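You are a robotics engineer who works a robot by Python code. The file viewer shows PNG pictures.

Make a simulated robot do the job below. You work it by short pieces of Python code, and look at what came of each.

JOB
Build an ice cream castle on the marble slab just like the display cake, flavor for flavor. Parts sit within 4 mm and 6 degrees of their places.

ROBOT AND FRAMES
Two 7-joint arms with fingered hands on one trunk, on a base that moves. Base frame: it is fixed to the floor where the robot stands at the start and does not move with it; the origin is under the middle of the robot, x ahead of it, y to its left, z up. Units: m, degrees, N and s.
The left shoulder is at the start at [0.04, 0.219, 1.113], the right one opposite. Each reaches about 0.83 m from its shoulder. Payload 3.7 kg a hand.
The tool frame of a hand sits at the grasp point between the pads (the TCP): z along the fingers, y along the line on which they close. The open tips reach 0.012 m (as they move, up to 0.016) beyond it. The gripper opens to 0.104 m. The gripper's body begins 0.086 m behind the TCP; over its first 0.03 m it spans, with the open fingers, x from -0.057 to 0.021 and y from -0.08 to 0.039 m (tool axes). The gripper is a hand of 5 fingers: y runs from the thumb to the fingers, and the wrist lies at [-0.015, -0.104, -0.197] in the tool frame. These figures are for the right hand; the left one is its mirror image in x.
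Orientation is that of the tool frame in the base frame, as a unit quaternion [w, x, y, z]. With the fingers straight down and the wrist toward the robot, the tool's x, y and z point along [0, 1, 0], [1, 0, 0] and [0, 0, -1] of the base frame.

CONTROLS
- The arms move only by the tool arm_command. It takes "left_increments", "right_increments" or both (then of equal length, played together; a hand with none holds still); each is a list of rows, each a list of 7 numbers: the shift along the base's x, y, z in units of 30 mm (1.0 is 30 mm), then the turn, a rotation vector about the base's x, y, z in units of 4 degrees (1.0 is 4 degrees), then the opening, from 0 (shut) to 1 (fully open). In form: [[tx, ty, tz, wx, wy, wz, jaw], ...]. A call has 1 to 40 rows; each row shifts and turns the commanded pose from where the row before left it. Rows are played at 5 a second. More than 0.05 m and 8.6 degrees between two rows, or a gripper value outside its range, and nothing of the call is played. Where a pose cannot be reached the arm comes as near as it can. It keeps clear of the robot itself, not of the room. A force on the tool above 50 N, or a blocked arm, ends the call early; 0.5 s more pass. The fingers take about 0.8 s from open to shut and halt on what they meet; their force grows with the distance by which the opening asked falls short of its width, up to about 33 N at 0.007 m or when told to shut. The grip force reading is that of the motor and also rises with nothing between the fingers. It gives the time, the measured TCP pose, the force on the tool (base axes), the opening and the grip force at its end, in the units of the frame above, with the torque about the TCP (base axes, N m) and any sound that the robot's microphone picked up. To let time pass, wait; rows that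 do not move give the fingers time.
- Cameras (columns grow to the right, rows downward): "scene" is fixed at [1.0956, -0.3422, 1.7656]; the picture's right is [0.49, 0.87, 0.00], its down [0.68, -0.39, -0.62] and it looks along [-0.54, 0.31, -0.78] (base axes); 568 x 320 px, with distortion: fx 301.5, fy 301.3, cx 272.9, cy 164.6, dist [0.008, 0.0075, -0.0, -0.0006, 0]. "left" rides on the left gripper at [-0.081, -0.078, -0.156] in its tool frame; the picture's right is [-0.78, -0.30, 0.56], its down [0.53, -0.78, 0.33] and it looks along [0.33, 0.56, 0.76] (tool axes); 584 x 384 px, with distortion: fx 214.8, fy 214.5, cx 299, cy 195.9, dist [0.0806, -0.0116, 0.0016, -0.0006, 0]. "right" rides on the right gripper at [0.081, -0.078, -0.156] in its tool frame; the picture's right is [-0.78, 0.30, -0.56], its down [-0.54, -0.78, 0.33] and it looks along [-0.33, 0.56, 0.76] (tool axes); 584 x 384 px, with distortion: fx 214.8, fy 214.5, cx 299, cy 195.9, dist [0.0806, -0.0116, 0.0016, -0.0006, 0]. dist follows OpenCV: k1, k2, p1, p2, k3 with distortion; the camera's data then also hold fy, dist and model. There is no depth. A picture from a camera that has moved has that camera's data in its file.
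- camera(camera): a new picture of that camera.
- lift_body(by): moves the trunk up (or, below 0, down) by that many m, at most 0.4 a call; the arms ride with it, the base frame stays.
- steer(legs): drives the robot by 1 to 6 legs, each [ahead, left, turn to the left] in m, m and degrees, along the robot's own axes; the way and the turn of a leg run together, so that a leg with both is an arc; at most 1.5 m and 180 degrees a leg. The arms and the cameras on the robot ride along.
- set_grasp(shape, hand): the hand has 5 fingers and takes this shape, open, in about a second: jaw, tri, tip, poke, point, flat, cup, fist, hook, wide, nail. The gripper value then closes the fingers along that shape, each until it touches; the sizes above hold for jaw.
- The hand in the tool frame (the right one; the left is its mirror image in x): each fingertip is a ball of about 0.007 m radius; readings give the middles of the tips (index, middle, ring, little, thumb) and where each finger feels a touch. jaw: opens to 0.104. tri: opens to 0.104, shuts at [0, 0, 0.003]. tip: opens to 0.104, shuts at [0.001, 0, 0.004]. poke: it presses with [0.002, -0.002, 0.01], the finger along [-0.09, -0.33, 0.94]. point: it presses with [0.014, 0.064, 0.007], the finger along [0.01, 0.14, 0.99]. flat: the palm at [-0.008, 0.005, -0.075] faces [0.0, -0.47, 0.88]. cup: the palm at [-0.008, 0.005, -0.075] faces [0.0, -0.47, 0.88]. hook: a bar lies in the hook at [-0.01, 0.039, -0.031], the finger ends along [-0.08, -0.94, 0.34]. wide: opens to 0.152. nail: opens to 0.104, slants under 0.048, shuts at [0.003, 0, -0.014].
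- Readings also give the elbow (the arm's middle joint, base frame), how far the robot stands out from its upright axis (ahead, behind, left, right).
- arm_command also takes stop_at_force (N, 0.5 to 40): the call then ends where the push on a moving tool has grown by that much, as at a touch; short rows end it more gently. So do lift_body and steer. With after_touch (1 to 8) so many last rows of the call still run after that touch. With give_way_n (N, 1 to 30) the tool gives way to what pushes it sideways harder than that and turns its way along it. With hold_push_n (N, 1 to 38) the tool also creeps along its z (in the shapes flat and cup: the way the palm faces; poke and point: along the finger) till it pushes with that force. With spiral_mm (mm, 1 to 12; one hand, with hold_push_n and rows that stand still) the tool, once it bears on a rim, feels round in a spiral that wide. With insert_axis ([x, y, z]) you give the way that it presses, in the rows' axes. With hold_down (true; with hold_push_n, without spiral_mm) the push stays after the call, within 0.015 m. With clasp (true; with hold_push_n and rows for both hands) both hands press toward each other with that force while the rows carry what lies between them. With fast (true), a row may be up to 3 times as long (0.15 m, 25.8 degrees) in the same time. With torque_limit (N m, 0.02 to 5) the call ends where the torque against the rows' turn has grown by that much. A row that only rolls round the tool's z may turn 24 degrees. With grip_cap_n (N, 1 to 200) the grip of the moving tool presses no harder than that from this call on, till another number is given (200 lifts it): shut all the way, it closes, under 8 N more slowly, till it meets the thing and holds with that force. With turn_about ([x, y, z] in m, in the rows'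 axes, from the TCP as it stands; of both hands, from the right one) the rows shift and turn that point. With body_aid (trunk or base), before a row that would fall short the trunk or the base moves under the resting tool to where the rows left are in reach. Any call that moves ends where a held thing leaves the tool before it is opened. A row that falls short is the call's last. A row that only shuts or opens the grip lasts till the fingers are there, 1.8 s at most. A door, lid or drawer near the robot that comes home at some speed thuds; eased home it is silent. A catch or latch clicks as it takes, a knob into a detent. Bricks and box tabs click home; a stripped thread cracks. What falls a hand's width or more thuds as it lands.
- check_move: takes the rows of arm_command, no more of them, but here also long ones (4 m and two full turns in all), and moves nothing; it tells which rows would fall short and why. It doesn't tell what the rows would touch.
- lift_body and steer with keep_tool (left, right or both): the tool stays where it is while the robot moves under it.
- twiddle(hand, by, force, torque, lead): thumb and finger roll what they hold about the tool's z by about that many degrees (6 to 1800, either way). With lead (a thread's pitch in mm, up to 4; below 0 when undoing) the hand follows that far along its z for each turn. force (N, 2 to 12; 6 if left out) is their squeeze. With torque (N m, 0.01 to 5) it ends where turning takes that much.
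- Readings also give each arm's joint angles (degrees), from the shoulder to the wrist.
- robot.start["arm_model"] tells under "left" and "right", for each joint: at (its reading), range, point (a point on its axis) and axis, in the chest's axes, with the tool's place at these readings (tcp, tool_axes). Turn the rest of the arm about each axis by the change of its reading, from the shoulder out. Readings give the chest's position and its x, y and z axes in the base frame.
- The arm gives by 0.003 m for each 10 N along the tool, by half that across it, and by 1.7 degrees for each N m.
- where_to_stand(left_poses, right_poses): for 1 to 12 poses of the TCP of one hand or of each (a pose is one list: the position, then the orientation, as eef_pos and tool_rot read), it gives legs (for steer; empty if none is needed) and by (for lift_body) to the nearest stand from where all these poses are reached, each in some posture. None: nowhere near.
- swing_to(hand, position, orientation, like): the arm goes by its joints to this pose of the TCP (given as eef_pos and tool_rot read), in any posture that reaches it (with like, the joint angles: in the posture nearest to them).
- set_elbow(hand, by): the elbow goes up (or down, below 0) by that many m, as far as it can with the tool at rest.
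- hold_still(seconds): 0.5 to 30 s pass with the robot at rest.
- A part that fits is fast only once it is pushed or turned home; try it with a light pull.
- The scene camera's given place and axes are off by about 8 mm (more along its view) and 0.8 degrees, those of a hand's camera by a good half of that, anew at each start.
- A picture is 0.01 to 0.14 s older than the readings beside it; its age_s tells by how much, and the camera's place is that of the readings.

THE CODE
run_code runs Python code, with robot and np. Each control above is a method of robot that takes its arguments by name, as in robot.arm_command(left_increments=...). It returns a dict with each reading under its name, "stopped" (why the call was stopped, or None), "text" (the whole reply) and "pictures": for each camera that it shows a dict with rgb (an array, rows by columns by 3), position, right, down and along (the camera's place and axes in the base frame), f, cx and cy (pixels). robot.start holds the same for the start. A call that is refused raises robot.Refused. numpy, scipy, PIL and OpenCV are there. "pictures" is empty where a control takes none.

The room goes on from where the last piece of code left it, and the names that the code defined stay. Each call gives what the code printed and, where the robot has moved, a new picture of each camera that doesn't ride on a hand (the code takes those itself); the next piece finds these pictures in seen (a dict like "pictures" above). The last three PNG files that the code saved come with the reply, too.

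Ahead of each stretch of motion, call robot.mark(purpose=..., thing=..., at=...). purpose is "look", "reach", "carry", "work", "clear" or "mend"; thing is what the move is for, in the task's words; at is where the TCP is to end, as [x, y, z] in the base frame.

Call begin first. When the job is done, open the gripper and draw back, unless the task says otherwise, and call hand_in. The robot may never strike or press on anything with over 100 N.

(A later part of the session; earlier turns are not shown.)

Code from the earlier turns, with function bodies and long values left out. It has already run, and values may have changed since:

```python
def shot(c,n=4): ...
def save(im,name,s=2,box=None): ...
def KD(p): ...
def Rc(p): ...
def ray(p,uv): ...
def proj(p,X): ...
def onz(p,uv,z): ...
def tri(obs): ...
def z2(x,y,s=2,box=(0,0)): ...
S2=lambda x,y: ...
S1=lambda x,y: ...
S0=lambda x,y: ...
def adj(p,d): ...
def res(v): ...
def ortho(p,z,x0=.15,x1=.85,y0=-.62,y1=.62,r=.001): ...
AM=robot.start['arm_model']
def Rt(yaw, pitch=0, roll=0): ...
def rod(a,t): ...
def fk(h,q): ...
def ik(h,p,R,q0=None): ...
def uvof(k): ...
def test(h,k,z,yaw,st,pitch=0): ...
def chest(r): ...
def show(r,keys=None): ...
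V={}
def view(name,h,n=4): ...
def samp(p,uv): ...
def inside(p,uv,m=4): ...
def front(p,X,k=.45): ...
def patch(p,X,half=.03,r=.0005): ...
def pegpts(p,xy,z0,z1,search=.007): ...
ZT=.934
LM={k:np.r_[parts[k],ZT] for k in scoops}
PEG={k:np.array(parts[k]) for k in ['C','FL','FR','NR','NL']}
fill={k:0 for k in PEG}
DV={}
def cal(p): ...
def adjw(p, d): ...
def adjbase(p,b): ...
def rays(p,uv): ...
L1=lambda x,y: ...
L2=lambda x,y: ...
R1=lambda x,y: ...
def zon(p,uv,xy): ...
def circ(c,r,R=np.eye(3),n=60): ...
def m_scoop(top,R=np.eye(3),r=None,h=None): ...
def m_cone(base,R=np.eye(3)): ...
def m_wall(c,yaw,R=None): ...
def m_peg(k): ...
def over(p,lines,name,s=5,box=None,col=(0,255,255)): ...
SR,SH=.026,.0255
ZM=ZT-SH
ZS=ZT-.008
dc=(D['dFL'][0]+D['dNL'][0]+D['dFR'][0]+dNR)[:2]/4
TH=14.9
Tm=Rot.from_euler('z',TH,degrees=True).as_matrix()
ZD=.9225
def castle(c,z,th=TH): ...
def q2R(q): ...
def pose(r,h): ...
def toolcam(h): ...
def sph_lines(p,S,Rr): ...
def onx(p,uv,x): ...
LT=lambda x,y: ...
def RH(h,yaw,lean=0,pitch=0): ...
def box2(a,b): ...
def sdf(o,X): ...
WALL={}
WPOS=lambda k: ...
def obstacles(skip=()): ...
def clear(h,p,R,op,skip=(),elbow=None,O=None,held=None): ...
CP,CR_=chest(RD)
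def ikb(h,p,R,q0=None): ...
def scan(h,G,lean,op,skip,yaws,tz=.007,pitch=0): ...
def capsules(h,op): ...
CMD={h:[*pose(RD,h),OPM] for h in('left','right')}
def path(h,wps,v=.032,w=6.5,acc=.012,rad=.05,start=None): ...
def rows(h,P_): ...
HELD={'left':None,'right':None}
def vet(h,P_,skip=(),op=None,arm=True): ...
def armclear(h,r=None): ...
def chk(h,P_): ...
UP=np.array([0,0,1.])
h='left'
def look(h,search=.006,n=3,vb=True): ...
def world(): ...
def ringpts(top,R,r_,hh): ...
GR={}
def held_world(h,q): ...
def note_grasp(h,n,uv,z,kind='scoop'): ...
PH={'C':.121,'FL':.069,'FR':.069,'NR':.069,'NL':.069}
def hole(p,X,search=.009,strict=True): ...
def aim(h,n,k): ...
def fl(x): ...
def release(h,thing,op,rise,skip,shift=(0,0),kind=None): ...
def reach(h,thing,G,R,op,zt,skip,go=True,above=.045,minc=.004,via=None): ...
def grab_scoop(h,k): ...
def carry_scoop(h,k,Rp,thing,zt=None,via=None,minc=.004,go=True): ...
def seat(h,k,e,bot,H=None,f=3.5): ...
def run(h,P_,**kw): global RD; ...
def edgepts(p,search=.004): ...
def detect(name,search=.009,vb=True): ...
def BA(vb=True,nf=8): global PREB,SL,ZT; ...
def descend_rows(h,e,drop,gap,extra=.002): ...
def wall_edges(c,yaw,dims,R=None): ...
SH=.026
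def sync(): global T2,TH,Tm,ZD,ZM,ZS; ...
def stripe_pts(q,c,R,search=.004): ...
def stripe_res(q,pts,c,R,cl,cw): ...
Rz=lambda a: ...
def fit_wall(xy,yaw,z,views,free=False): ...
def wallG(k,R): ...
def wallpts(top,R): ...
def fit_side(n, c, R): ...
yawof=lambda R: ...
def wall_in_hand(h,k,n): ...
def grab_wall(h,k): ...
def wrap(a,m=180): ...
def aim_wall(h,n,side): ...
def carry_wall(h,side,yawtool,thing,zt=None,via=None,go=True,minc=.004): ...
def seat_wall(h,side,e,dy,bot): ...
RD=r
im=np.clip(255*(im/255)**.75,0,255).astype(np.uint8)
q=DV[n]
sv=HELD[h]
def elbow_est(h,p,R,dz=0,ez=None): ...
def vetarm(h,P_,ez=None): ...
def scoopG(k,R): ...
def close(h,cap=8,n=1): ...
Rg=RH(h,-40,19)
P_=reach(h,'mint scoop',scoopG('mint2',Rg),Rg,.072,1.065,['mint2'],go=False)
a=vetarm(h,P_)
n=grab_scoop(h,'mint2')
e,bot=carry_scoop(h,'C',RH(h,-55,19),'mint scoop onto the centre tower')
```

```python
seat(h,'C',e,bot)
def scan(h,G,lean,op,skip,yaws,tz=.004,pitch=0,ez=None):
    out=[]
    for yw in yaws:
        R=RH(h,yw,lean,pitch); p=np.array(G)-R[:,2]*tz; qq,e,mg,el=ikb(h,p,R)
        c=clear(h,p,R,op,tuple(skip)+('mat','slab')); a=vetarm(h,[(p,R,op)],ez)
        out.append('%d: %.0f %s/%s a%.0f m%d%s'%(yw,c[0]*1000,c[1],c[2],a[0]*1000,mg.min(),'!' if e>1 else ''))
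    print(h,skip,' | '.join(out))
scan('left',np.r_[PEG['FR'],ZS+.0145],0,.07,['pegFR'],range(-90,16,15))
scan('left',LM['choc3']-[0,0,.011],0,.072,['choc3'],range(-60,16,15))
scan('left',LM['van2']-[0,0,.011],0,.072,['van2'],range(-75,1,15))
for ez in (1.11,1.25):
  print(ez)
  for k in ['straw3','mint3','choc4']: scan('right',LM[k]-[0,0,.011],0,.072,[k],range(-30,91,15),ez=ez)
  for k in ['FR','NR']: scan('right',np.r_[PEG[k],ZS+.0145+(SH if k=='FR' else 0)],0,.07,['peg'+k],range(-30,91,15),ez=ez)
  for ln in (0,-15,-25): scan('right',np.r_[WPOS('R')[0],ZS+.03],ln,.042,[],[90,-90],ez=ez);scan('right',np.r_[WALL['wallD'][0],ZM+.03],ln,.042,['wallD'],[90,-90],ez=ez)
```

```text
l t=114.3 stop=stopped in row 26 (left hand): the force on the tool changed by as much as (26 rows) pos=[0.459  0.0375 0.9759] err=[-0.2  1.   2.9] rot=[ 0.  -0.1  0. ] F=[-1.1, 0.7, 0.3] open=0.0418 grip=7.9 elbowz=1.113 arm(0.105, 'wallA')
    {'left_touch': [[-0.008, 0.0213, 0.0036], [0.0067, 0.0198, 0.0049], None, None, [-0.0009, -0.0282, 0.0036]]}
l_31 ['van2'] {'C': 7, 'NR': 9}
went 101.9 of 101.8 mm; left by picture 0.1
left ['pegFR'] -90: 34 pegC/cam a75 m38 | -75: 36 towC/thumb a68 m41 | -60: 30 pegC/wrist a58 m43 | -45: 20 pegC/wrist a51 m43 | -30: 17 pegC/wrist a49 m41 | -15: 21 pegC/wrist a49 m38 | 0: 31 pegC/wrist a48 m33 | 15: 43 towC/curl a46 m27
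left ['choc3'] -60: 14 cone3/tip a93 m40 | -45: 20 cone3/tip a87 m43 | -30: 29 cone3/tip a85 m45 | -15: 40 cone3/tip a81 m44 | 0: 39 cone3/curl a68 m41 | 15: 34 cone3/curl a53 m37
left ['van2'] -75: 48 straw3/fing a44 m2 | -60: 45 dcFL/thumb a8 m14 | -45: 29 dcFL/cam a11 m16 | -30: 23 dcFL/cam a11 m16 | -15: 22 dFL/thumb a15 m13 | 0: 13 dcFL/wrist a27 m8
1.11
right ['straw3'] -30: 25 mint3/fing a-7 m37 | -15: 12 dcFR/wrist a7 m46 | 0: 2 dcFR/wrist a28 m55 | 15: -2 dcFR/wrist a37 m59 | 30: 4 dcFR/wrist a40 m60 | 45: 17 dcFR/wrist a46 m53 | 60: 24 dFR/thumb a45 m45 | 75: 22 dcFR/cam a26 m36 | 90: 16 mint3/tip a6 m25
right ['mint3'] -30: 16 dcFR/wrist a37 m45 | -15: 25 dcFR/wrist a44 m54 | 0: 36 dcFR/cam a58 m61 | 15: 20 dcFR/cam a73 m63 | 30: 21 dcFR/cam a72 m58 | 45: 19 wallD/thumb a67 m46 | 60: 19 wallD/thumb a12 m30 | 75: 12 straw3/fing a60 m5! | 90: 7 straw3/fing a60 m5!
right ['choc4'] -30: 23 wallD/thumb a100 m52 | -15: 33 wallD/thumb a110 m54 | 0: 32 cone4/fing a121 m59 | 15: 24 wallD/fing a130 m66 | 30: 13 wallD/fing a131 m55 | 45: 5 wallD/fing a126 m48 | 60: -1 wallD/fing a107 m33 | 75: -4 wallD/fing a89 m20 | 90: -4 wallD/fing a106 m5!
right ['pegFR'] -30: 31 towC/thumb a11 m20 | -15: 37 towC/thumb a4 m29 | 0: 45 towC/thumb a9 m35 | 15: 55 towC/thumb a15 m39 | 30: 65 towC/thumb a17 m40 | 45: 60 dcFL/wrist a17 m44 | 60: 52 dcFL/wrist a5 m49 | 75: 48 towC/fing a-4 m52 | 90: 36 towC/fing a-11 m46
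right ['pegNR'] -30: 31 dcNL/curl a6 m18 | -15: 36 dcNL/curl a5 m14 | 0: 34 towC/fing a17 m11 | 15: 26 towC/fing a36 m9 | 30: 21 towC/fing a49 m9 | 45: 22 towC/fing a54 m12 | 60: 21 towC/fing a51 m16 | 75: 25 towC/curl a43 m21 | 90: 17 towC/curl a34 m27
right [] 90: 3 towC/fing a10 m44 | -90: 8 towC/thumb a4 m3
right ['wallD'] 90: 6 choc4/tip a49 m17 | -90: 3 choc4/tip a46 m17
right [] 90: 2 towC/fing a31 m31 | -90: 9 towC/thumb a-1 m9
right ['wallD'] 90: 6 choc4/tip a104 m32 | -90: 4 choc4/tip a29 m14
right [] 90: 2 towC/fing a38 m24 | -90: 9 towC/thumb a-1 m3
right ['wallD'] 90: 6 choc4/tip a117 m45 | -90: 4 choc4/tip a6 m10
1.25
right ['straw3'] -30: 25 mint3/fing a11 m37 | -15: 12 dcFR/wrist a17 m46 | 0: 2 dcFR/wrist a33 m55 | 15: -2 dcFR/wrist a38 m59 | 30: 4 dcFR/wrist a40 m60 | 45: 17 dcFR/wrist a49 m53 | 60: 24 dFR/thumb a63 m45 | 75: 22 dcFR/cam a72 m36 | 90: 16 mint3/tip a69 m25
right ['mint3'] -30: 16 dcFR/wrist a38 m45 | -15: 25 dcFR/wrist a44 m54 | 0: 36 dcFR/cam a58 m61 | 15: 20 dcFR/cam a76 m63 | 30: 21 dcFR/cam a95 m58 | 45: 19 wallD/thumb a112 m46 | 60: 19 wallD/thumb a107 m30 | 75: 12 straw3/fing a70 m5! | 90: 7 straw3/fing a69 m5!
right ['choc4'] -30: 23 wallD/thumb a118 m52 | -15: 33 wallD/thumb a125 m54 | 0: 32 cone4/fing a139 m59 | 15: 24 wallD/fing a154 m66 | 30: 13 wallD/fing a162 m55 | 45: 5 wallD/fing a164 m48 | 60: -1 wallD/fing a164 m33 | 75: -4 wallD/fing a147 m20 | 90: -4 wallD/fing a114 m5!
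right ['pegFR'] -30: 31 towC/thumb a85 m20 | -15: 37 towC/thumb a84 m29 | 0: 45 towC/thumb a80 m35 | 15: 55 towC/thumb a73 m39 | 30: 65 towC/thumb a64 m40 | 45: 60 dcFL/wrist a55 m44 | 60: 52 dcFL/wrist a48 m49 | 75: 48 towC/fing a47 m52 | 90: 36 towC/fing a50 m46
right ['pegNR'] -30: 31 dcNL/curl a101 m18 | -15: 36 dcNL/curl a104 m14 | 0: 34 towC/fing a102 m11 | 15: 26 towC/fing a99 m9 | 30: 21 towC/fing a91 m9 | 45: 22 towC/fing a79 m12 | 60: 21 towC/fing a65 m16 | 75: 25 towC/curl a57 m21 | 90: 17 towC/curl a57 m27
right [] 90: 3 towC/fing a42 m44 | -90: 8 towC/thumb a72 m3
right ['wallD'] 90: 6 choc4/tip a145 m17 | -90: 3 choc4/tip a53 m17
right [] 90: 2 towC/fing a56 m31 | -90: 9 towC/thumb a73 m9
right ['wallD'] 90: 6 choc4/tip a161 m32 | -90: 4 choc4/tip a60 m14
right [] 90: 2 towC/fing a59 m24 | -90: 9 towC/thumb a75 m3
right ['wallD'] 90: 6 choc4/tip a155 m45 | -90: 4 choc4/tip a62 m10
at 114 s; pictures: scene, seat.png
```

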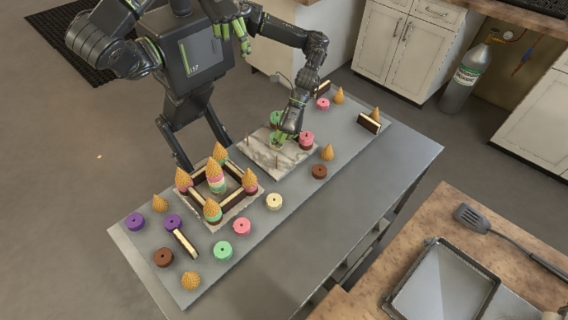

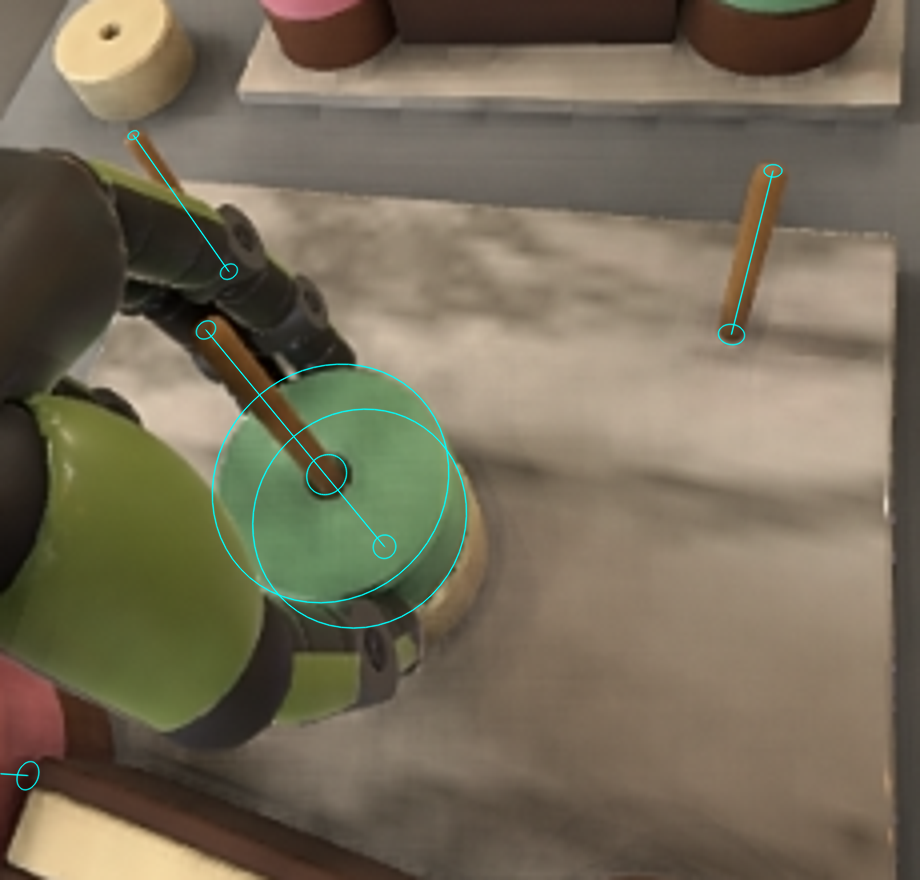

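```python
def reach(h,thing,G,R,op,zt,skip,go=True,above=.045,minc=.004,via=None,mina=.015,ez=None):
    p0=CMD[h][0]; G=np.array(G); wps=[]
    if p0[2]<zt-.01: wps.append((np.r_[p0[:2]+(G-p0)[:2]*.15,zt],None,None))
    if via is not None: wps+=via
    wps+=[(np.r_[G[:2],max(zt,G[2]+above)],R,op),(G,R,op)]
    P_=path(h,wps,v=.032,acc=.008,rad=.045); c=vet(h,P_,tuple(skip)+('mat',)); a=vetarm(h,P_,ez); ck=chk(h,P_).split('\n')[0]
    print('reach',len(P_),c,'arm',a,ck)
    if not go: return P_
    assert c[0]>minc and a[0]>mina and ck.startswith('every row'),'not safe'
    robot.mark(purpose='reach',thing=thing,at=fl(G)); return run(h,P_)
release(h,'mint scoop',.068,.095,['towC'])
Rg=RH(h,-28); reach(h,'chocolate scoop',scoopG('choc3',Rg),Rg,.072,1.06,['choc3'])
n=grab_scoop(h,'choc3')
e,bot=carry_scoop(h,'FR',RH(h,-62),'chocolate scoop to the far-right peg')
```

```text
release vet (0.009, 'pegC', 'thumb', 0, 6)
l t=116.8 stop=(7 rows) pos=[0.4601 0.0376 1.0702] err=[ 1.1  0.1 -0.7] rot=[0.1 0.2 0.1] F=[0.6, 0.4, -0.5] open=0.0726 grip=0.0 elbowz=1.156 arm(0.144, 'wallA')
reach 14 (0.0242, 'pegC', 'tip', 1, 14) arm (0.085, 'pegFL', 13) every row is in reach
l t=120.1 stop=(14 rows) pos=[0.6304 0.1088 0.9277] err=[ 0.2  0.8 -1.8] rot=[-0.1  0.3 -0.6] F=[0.0, -0.4, 0.6] open=0.0760 grip=0.1 elbowz=1.129 arm(0.088, 'pegFL')
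l_32 ['van2'] {'FR': 4}
mid in tool [-0.0019 -0.001   0.0032]
l t=122.0 stop=(1 rows) pos=[0.6307 0.1079 0.929 ] err=[ 0.4 -0.7  0.8] rot=[-0.   0.1 -0.2] F=[-0.3, -0.6, -0.9] open=0.0436 grip=8.3 elbowz=1.130 arm(0.089, 'pegFL')
    {'left_touch': [[-0.0081, 0.0187, 0.0039], [0.0083, 0.0185, 0.0036], None, None, [0.0006, -0.0321, 0.0031]]}
   tips [[-0.0091, 0.0246, 0.0034], [0.0089, 0.0232, 0.004], [-0.0007, -0.0386, 0.0024]]
l_33 ['van2'] {'FR': 4}
held ref in tool [-0.0018 -0.0066 -0.0079]
carry 13 (0.0121, 'pegFR', 'held', 12, 13) every row is in reach
l t=125.8 stop=(13 rows) pos=[ 0.5496 -0.0195  1.0214] err=[-1.7 -0.5 -0.9] rot=[-0.1  0.1  0.4] F=[-0.2, -0.2, -1.1] open=0.0409 grip=8.3 elbowz=1.159 arm(0.125, 'pegC')
    {'left_touch': [[-0.0072, 0.0184, 0.0045], [0.007, 0.0168, 0.0041], None, None, [0.0003, -0.034, 0.0027]]}
l_34 ['mint3'] {'FR': 3, 'NR': 9}
hole moved in grip [-0.8  0.3  0. ] tilt [-0.1  0.1] to peg (mm) [ 2.2 -0.6] gap 7.2
at 126 s; pictures: scene, aim.png
```

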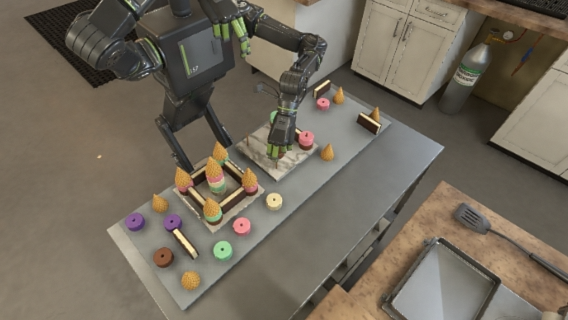

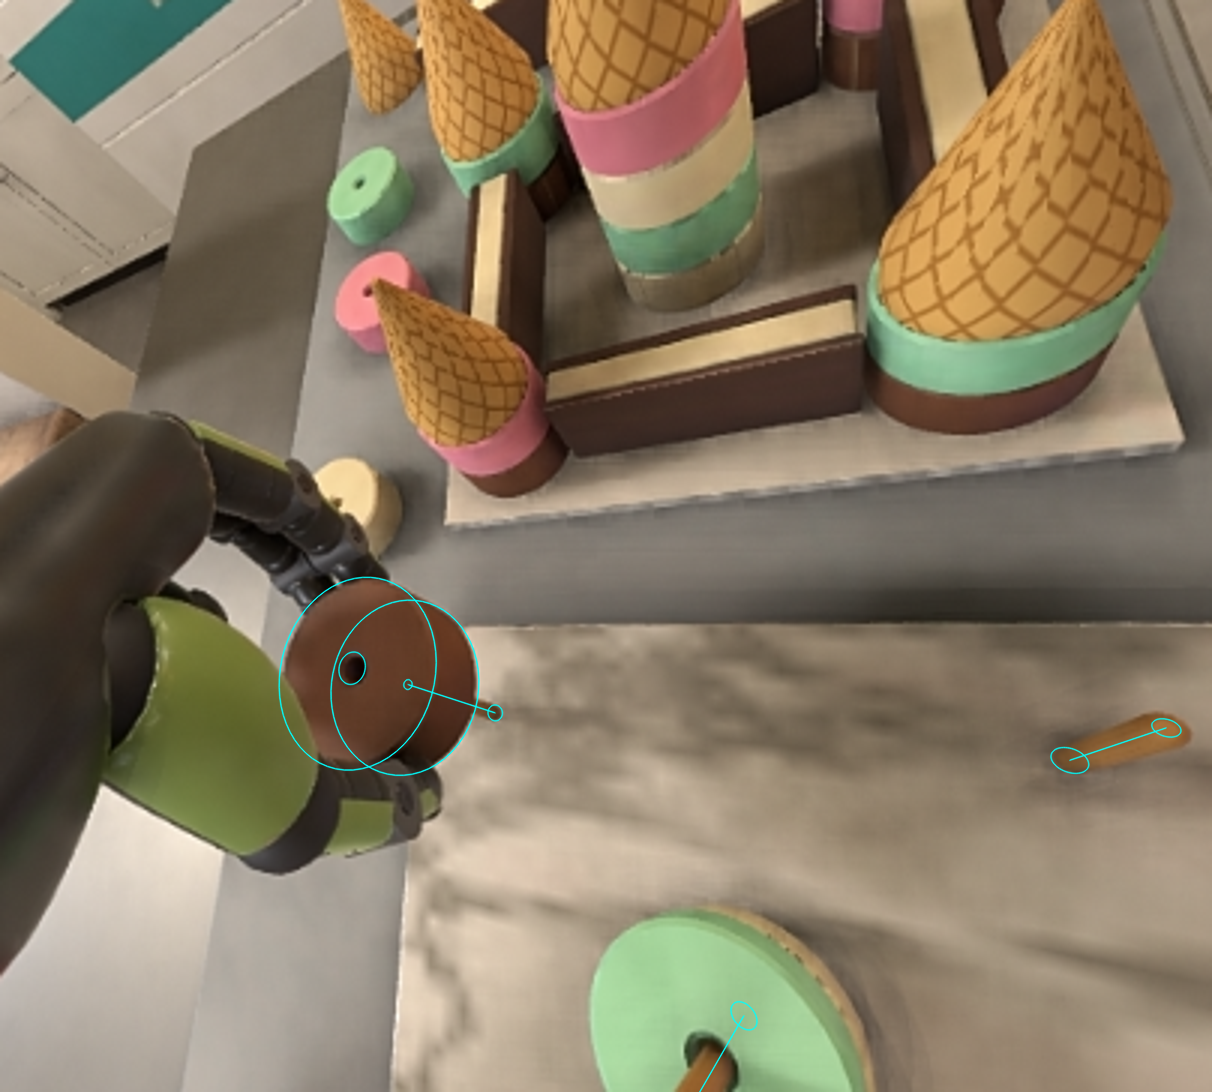

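```python
seat(h,'FR',e,bot)
release(h,'chocolate scoop',.075,.078,['towFR','slab'])
scan('left',np.r_[WALL['wallA'][0],ZM+.032],0,.042,['wallA'],[WALL['wallA'][1]-90-TH])
RgA=RH(h,WALL['wallA'][1]-90-TH); GA=wallG('wallA',RgA)+UP*.07
mid=np.r_[PEG['FL']+[0,.02],1.075]
P_=path(h,[(mid,RH(h,-35),.06),(GA+UP*.04,RgA,.042),(GA,None,None)],v=.032,acc=.008,rad=.07)
c=vet(h,P_); a=vetarm(h,P_); ck=chk(h,P_).split('\n')[0]; print(len(P_),c,a,ck); assert c[0]>.012 and ck.startswith('every')
robot.mark(purpose='reach',thing='sandwich wall',at=fl(wallG('wallA',RgA)))
run(h,P_); n=look(h); BA(); sync()
h='right'; CMD[h][0],CMD[h][1]=pose(RD,h)
Rg=RH(h,-8); P_=reach(h,'chocolate scoop',scoopG('choc4',Rg),Rg,.072,1.06,['choc4'],go=False)
print(chk(h,P_))
```

```text
l t=130.6 stop=stopped in row 20 (left hand): the force on the tool changed by as much as (20 rows) pos=[ 0.5528 -0.0186  0.9463] err=[0.5 1.3 3.8] rot=[-0.   0.   0.1] F=[-0.1, -0.8, 1.0] open=0.0416 grip=7.9 elbowz=1.122 arm(0.061, 'pegC')
    {'left_touch': [[-0.0067, 0.0172, 0.0042], [0.0076, 0.0161, 0.0043], None, None, [-0.0005, -0.0333, 0.003]]}
l_35 ['mint3'] {}
went 75.4 of 76.2 mm; left by picture -0.1
release vet (0.004, 'pegFR', 'thumb', 0, 6)
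l t=132.9 stop=(7 rows) pos=[ 0.5528 -0.02    1.0233] err=[ 0.  -1.4 -1. ] rot=[0. 0. 0.] F=[0.9, 0.1, 0.0] open=0.0773 grip=0.1 elbowz=1.159 arm(0.127, 'pegC')
left ['wallA'] 1: 22 cone1/fing a169 m12
21 (0.029, 'pegFR', 'tip', 2, 21) (0.113, 'wallA', 2) every row is in reach
l t=138.2 stop=(21 rows) pos=[0.2759 0.3685 1.0154] err=[ 1.4 -1.1  0.8] rot=[-0.1 -0.1 -0.3] F=[0.0, 0.4, -0.1] open=0.0424 grip=0.1 elbowz=1.243 arm(0.231, 'wallA')
l_36 ['straw1'] {}
rms 0.43 ZT 0.9366 +- 0.0010 slab [ 0.1099  0.1101  0.1094  0.1098  0.2558 -0.0083] 14.658498844538935
scene [ 0.005  -0.0044  0.0002 -0.0123 -0.0038  0.0022] [0.0026 0.0027 0.0019 0.0031 0.0029 0.0025]
left [ 0.0007 -0.0008 -0.0002  0.0067 -0.0019 -0.001 ] [0.0006 0.0005 0.0008 0.0007 0.0007 0.0009]
right [-0.0058  0.0007 -0.001  -0.0032  0.0042  0.0025] [0.0011 0.0011 0.0009 0.0018 0.0016 0.0015]
{'C': array([0.4541, 0.0384]), 'FL': array([0.5076, 0.1299]), 'FR': array([ 0.5457, -0.0153]), 'NR': array([ 0.4005, -0.0532]), 'NL': array([0.3627, 0.0919])} [0.0004 0.0004]
{'l_21': 0.58, 'l_22': 0.35, 'l_23': 0.41, 'l_24': 0.37, 'l_25': 0.49, 'l_26': 0.28, 'l_27': 0.32, 'l_28': 0.39, 'l_29': 0.37, 'l_30': 0.21, 'l_31': 0.38, 'l_32': 2.45, 'l_33': 1.56, 'l_34': 0.74, 'l_35': 0.19, 'l_36': 0.19}
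reach 25 (0.0337, 'cone4', 'fing', 24, 25) arm (0.071, 'dcC', 5) every row is in reach
every row is in reach
right fingertips at the last pose, as now bent (base frame): [[0.718, -0.438, 0.928], [0.721, -0.455, 0.927], [0.657, -0.479, 0.986], [0.657, -0.49, 0.993], [0.601, -0.46, 0.929]]
at 138 s; pictures: scene, seat.png
```

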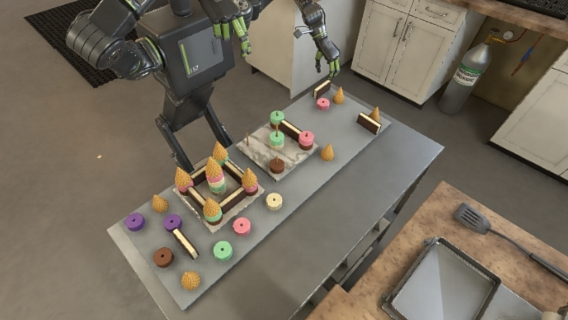

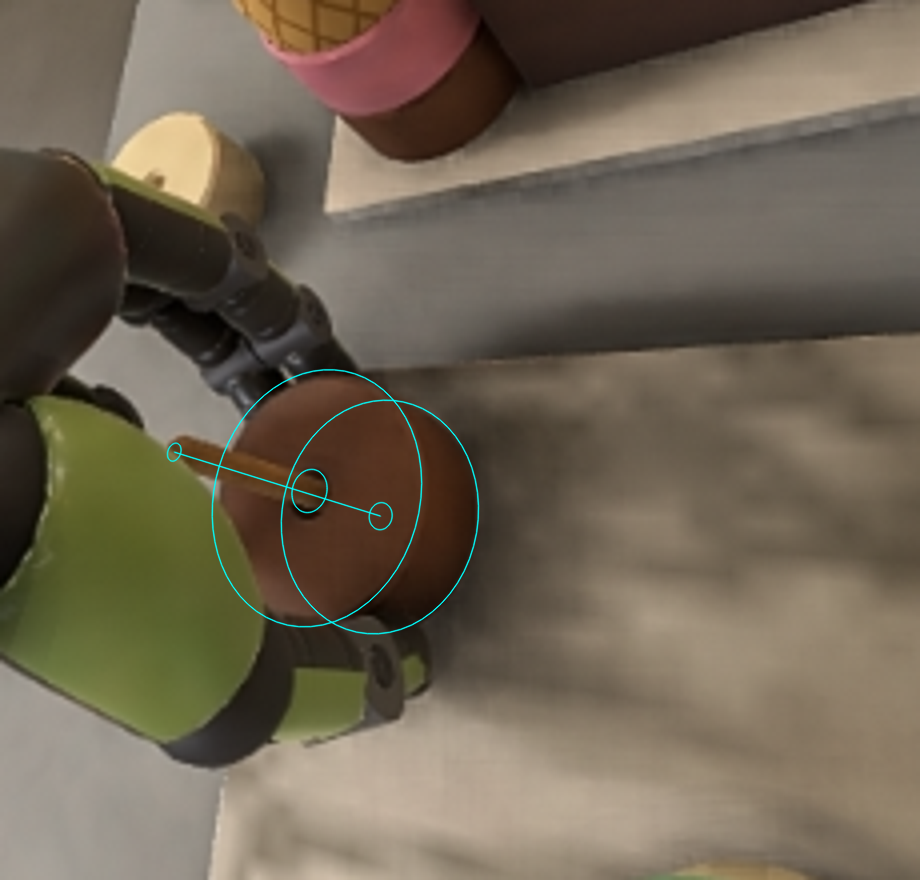

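```python
r=reach(h,'chocolate scoop',scoopG('choc4',Rg),Rg,.072,1.06,['choc4']); print(r['right_elbow'],r['right_joint angles'])
n=grab_scoop(h,'choc4')
over(DV[n],world()+m_scoop(held_world(h,DV[n])[0]),'grab.png',3)
```

```text
reach 25 (0.0337, 'cone4', 'fing', 24, 25) arm (0.071, 'dcC', 5) every row is in reach
r t=144.1 stop=(25 rows) pos=[ 0.6608 -0.4519  0.933 ] err=[0.4 1.5 3.4] rot=[-0.1 -0.2  0.2] F=[-0.2, 0.4, 0.6] open=0.0733 grip=0.1 elbowz=1.207 arm(0.132, 'cone5')
[0.2925, -0.5826, 1.2071] [87.3, 77.3, -102.2, 87.7, 73.1, -40.5, 27.4]
r_37 ['mint3', 'choc4', 'pur1'] {}
mid in tool [ 0.     -0.0015  0.0069]
r t=145.6 stop=(1 rows) pos=[ 0.6609 -0.4518  0.9331] err=[0.2 0.5 1.1] rot=[-0.  -0.1  0.1] F=[-0.3, 0.1, 0.6] open=0.0474 grip=5.6 elbowz=1.207 arm(0.132, 'cone5')
    {'right_touch': [[0.0064, 0.0229, 0.0042], None, None, None, [-0.0002, -0.0271, 0.003]]}
   tips [[0.0085, 0.0278, 0.0047], [-0.0088, 0.0312, 0.0039], [0.0007, -0.0345, 0.0029]]
r_38 ['mint3', 'pur1'] {}
held ref in tool [-0.0017 -0.     -0.0042]
at 146 s; pictures: scene, grab.png
```

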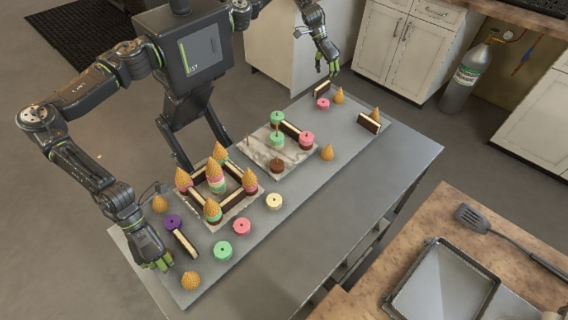

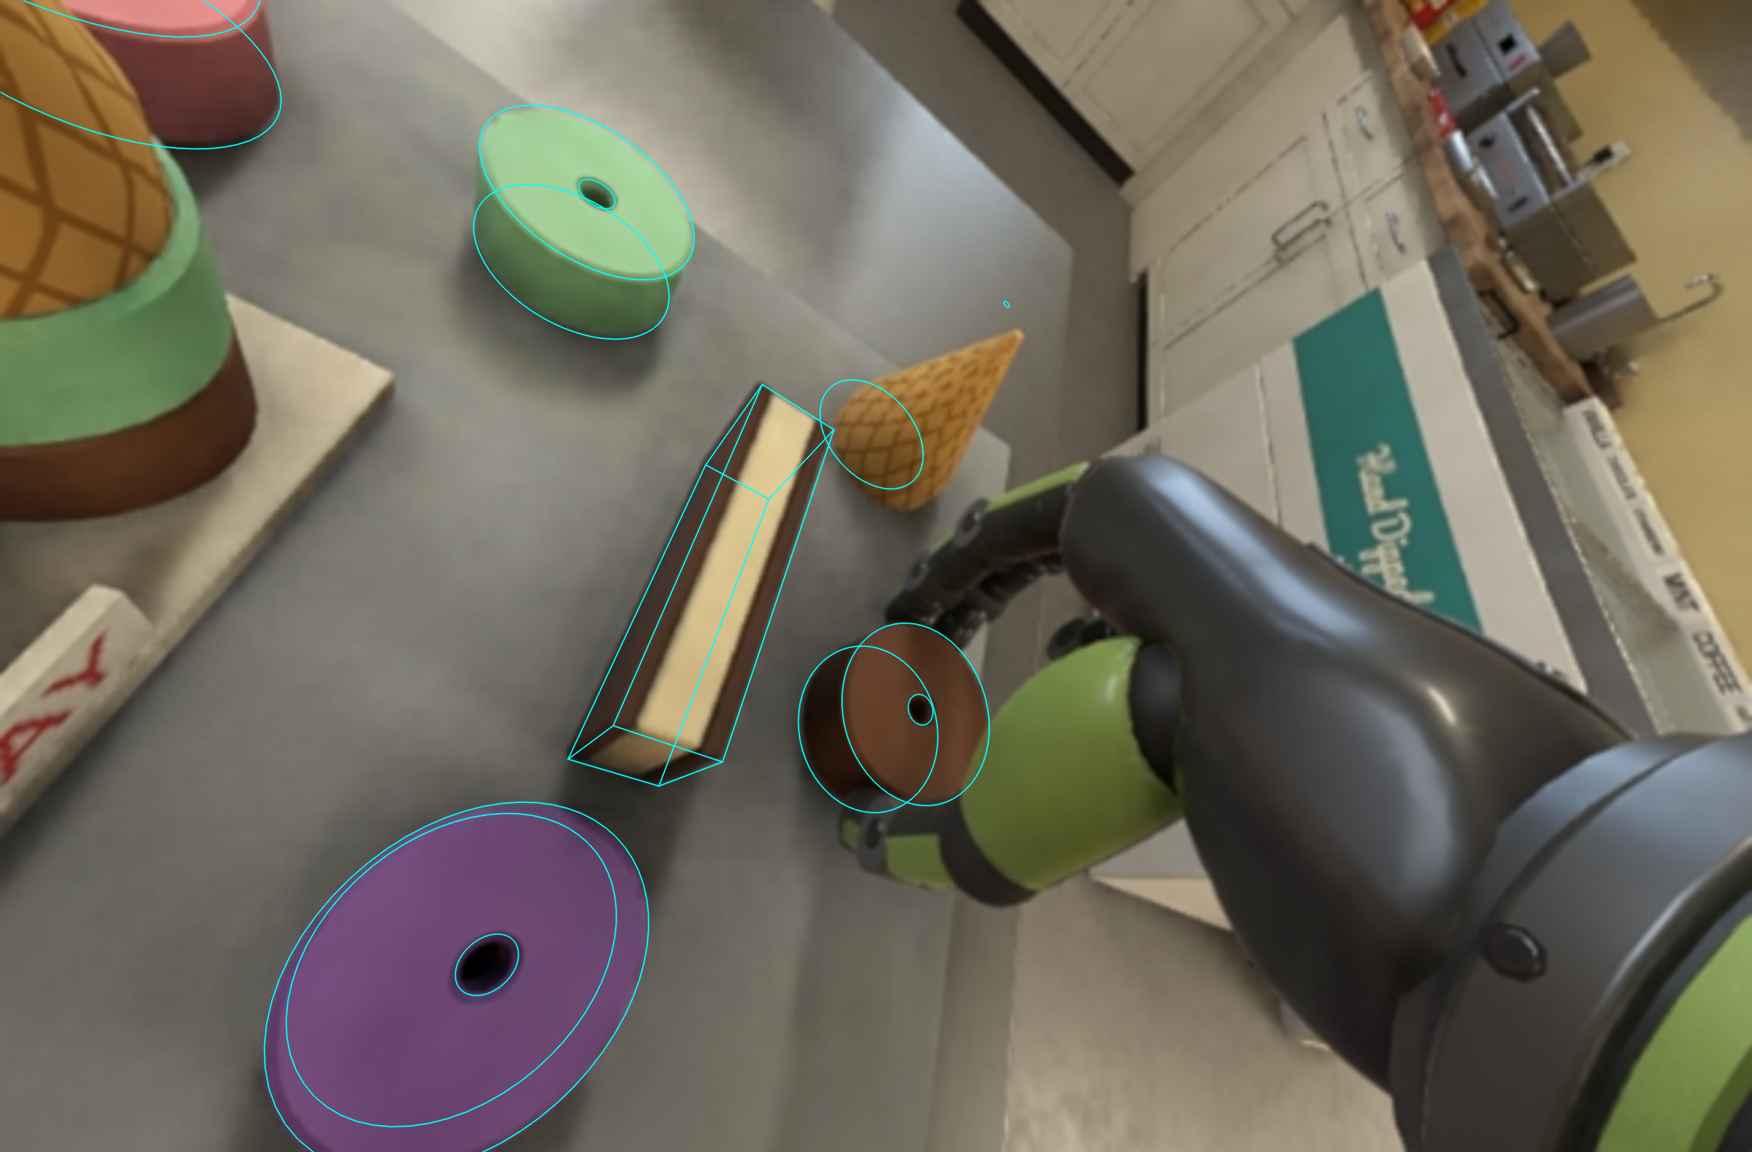

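```python
def close(h,cap=8,n=1):
    p,R,o=CMD[h]; r=run(h,[(p,R,0.)]*n,grip_cap_n=cap); t=r.get(h+'_touch') or [None]*5
    if r[h+'_finger_force']<cap*.85 or any(t[i] is None for i in(0,1,4)): r=run(h,[(*CMD[h][:2],0.)]*2)
    print('   tips',np.array(r[h+'_fingertips'])[[0,1,4]].tolist()); assert r[h+'_finger_force']>cap*.6; return r
r=robot.hold_still(seconds=.5); RD=r; print(r['right_finger_force'],r.get('right_touch'))
n=look(h); BA(False); sync(); hh=hole(DV[n],LM['choc4'],.008,False); note_grasp(h,n,hh[0],lambda:ZT); HELD[h]=ringpts(GR[h]['tool'],GR[h]['Rt'],SR,SH)
def carry_scoop(h,k,Rp,thing,zt=None,via=None,minc=.004,go=True,ez=None,z0=None,z1=None):
    top=np.r_[PEG[k],ZS+PH[k]+.007+SH]; T=top-Rp@GR[h]['tool']; p0=CMD[h][0]; zt=max(zt or 0,T[2]+.018)
    wps=[(np.r_[p0[:2],z0 or zt],None,None)]+(via or [])+[(np.r_[T[:2],z1 or zt],Rp,None),(T,None,None)]
    P_=path(h,wps,v=.028,acc=.008,rad=.05); c=vet(h,P_,['mat'],op=.047); c2=vet(h,P_[3:-2],['mat','peg'+k],op=.047) if False else None
    O={j:o for j,o in obstacles().items() if j[0]=='d'}; cd=min(clear(h,p,R,.047,O=O,held=HELD[h]) for p,R,o in P_)
    a=vetarm(h,P_,ez); ck=chk(h,P_).split('\n')[0]; print('carry',len(P_),c,'display',cd,'arm',a,ck)
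    if not go: return
    assert c[0]>minc and a[0]>.015 and ck.startswith('every row'),'not safe'
    robot.mark(purpose='carry',thing=thing,at=fl(T-UP*(PH[k]+.007-fill[k])))
    r=run(h,P_); print('elbow',r[h+'_elbow']); n=look(h); BA(False); sync(); e,bot,X,M=aim(h,n,k)
    over(DV[n],m_scoop(X,M)+sum([m_peg(j) for j in PEG],[]),'aim.png',3,(180,20,584,384) if h=='left' else (0,20,404,384))
    return e,bot
UV=lambda u,v,z:Tm@np.array([u,v,z])
via=[(UV(.45,-.42,1.15),RH(h,15),None),(UV(.40,-.29,1.14),RH(h,32),None)]
e,bot=carry_scoop(h,'NR',RH(h,45),'chocolate scoop to the near-right peg',via=via,z0=1.07,z1=1.085,ez=1.18)
```

```text
8.0 [[0.0061, 0.024, 0.004], [-0.0079, 0.0238, 0.0048], None, None, [-0.0003, -0.0258, 0.0033]]
r_39 ['mint3', 'pur1'] {}
held ref in tool [-0.0014  0.0014 -0.0042]
carry 28 (0.0121, 'pegNR', 'held', 27, 28) display (0.023, 'dcC', 'held') arm (0.099, 'dcNR', 27) every row is in reach
r t=152.9 stop=(28 rows) pos=[ 0.4007 -0.0545  1.0253] err=[ 2.1 -0.9 -0.8] rot=[-0.2  0.1 -0.2] F=[-0.5, 0.7, -1.0] open=0.0430 grip=8.0 elbowz=1.256 arm(0.146, 'dcNL')
    {'right_touch': [[0.0074, 0.023, 0.0038], [-0.0078, 0.0236, 0.0043], None, None, [0.0003, -0.0254, 0.0033]]}
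elbow [0.4164, -0.4409, 1.2559]
r_40 [] {'C': 9, 'NR': 4}
hole moved in grip [ 0.2 -0.   0. ] tilt [0.3 0.4] to peg (mm) [-0.4  2.8] gap 6.8
at 153 s; pictures: scene, aim.png
```

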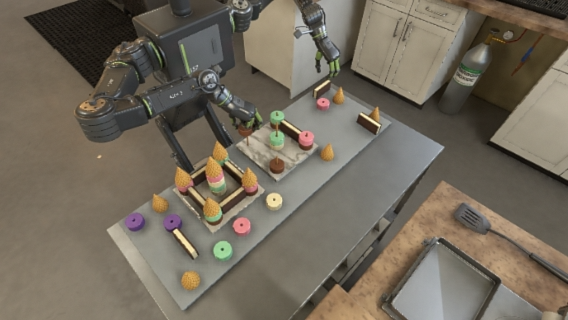

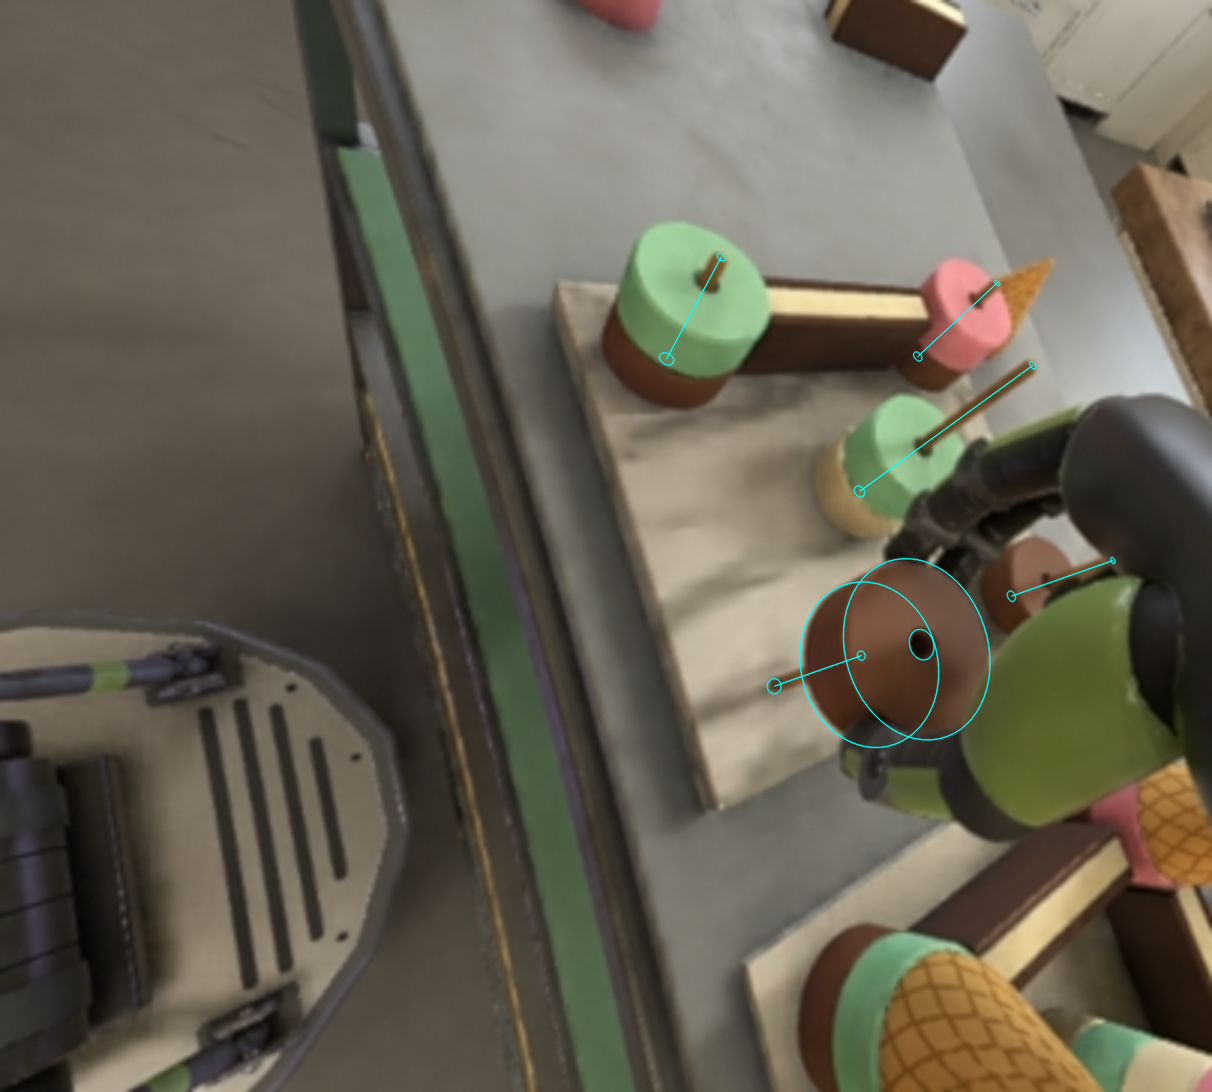

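```python
seat(h,'NR',e,bot)
release(h,'chocolate scoop',.07,.078,['towNR','slab'])
Rg=RH(h,2); via=[(UV(.55,-.29,1.10),RH(h,25),None)]
r=reach(h,'mint scoop',scoopG('mint3',Rg)-UP*.001,Rg,.072,1.07,['mint3'],via=via,ez=1.18,minc=.01); print(r['right_elbow'])
n=grab_scoop(h,'mint3')
e,bot=carry_scoop(h,'FR',RH(h,25),'mint scoop onto the far-right tower',via=[(UV(.60,-.30,1.06),RH(h,15),None)],z0=1.05,z1=1.055,ez=1.18,go=False) or (0,0)
```

```text
r t=157.2 stop=stopped in row 19 (right hand): the force on the tool changed by as much as(20 rows) pos=[ 0.3983 -0.0519  0.9509] err=[-1.3 -0.5  4.2] rot=[-0.1  0.  -0. ] F=[0.6, -1.7, 1.3] open=0.0429 grip=8.2 elbowz=1.206 arm(0.081, 'dcNL')
    {'right_touch': [[0.0068, 0.0234, 0.0038], [-0.0084, 0.0244, 0.0036], None, None, [-0.0002, -0.0261, 0.003]]}
r_41 [] {'C': 9}
went 74.6 of 75.8 mm; left by picture 1.2
release vet (0.0107, 'pegNR', 'curl', 0, 6)
r t=159.8 stop=(7 rows) pos=[ 0.3991 -0.0512  1.0299] err=[0.8 0.7 1. ] rot=[-0.  0.  0.] F=[-0.7, 0.9, 0.0] open=0.0746 grip=0.1 elbowz=1.254 arm(0.148, 'dcC')
reach 22 (0.0322, 'dcFR', 'cam', 21, 22) arm (0.059, 'dcFR', 21) every row is in reach
r t=164.7 stop=(22 rows) pos=[ 0.7277 -0.2999  0.927 ] err=[ 1.3 -1.4 -1.6] rot=[0.  0.3 0.2] F=[0.3, -0.4, -0.9] open=0.0730 grip=0.0 elbowz=1.196 arm(0.059, 'dcFR')
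[0.3889, -0.493, 1.1965]
r_42 ['straw3'] {}
mid in tool [ 0.0001 -0.0009  0.0024]
r t=167.5 stop=(1 rows) pos=[ 0.727  -0.2984  0.9278] err=[-0.3  1.1  0.3] rot=[0.  0.1 0.1] F=[-0.8, 0.1, 0.2] open=0.0425 grip=7.5 elbowz=1.196 arm(0.059, 'dcFR')
    {'right_touch': [[0.0068, 0.0212, 0.0039], [-0.0079, 0.021, 0.0039], None, None, [0.0007, -0.0293, 0.0027]]}
   tips [[0.0076, 0.0244, 0.0037], [-0.0086, 0.0263, 0.0041], [0.0001, -0.0342, 0.0033]]
r_43 ['straw3'] {}
held ref in tool [ 0.0005 -0.0026 -0.009 ]
carry 20 (0.0121, 'pegFR', 'held', 19, 20) display (0.018, 'dcFL', 'tip') arm (0.063, 'dcC', 19) every row is in reach
at 168 s; pictures: scene, seat.png
```

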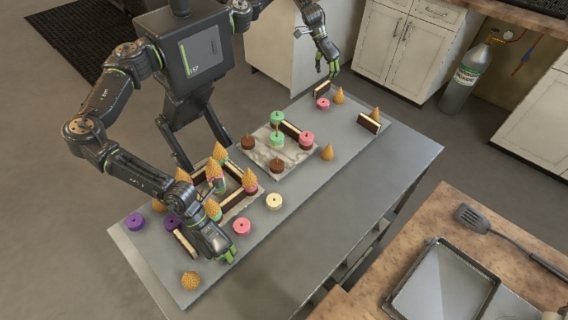

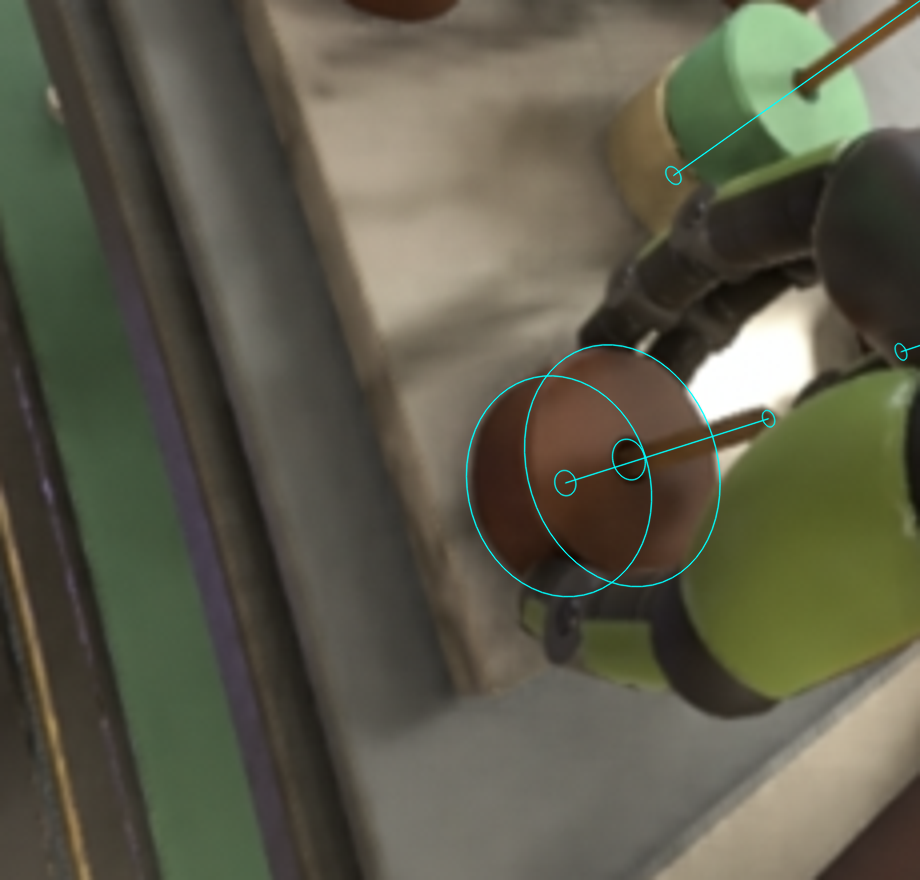

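```python
e,bot=carry_scoop(h,'FR',RH(h,25),'mint scoop onto the far-right tower',via=[(UV(.615,-.28,1.07),RH(h,15),None)],z0=1.055,z1=1.06,ez=1.18)
```

```text
carry 21 (0.0121, 'pegFR', 'held', 20, 21) display (0.0344, 'dcFL', 'tip') arm (0.063, 'dcC', 20) every row is in reach
r t=172.2 stop=(21 rows) pos=[ 0.5468 -0.0113  1.022 ] err=[-1.2  2.7  0.7] rot=[ 0.2 -0.5  0. ] F=[0.1, -0.1, -0.5] open=0.0425 grip=8.2 elbowz=1.251 arm(0.098, 'dcC')
    {'right_touch': [[0.0071, 0.0208, 0.004], [-0.0074, 0.0214, 0.0037], None, None, [0.0007, -0.0293, 0.0029]]}
elbow [0.4354, -0.3823, 1.2514]
r_44 [] {'C': 8}
hole moved in grip [-0.   0.5  0. ] tilt [-0.5 -0.2] to peg (mm) [ 0.  -2.7] gap 7.4
at 172 s; pictures: scene, aim.png
```

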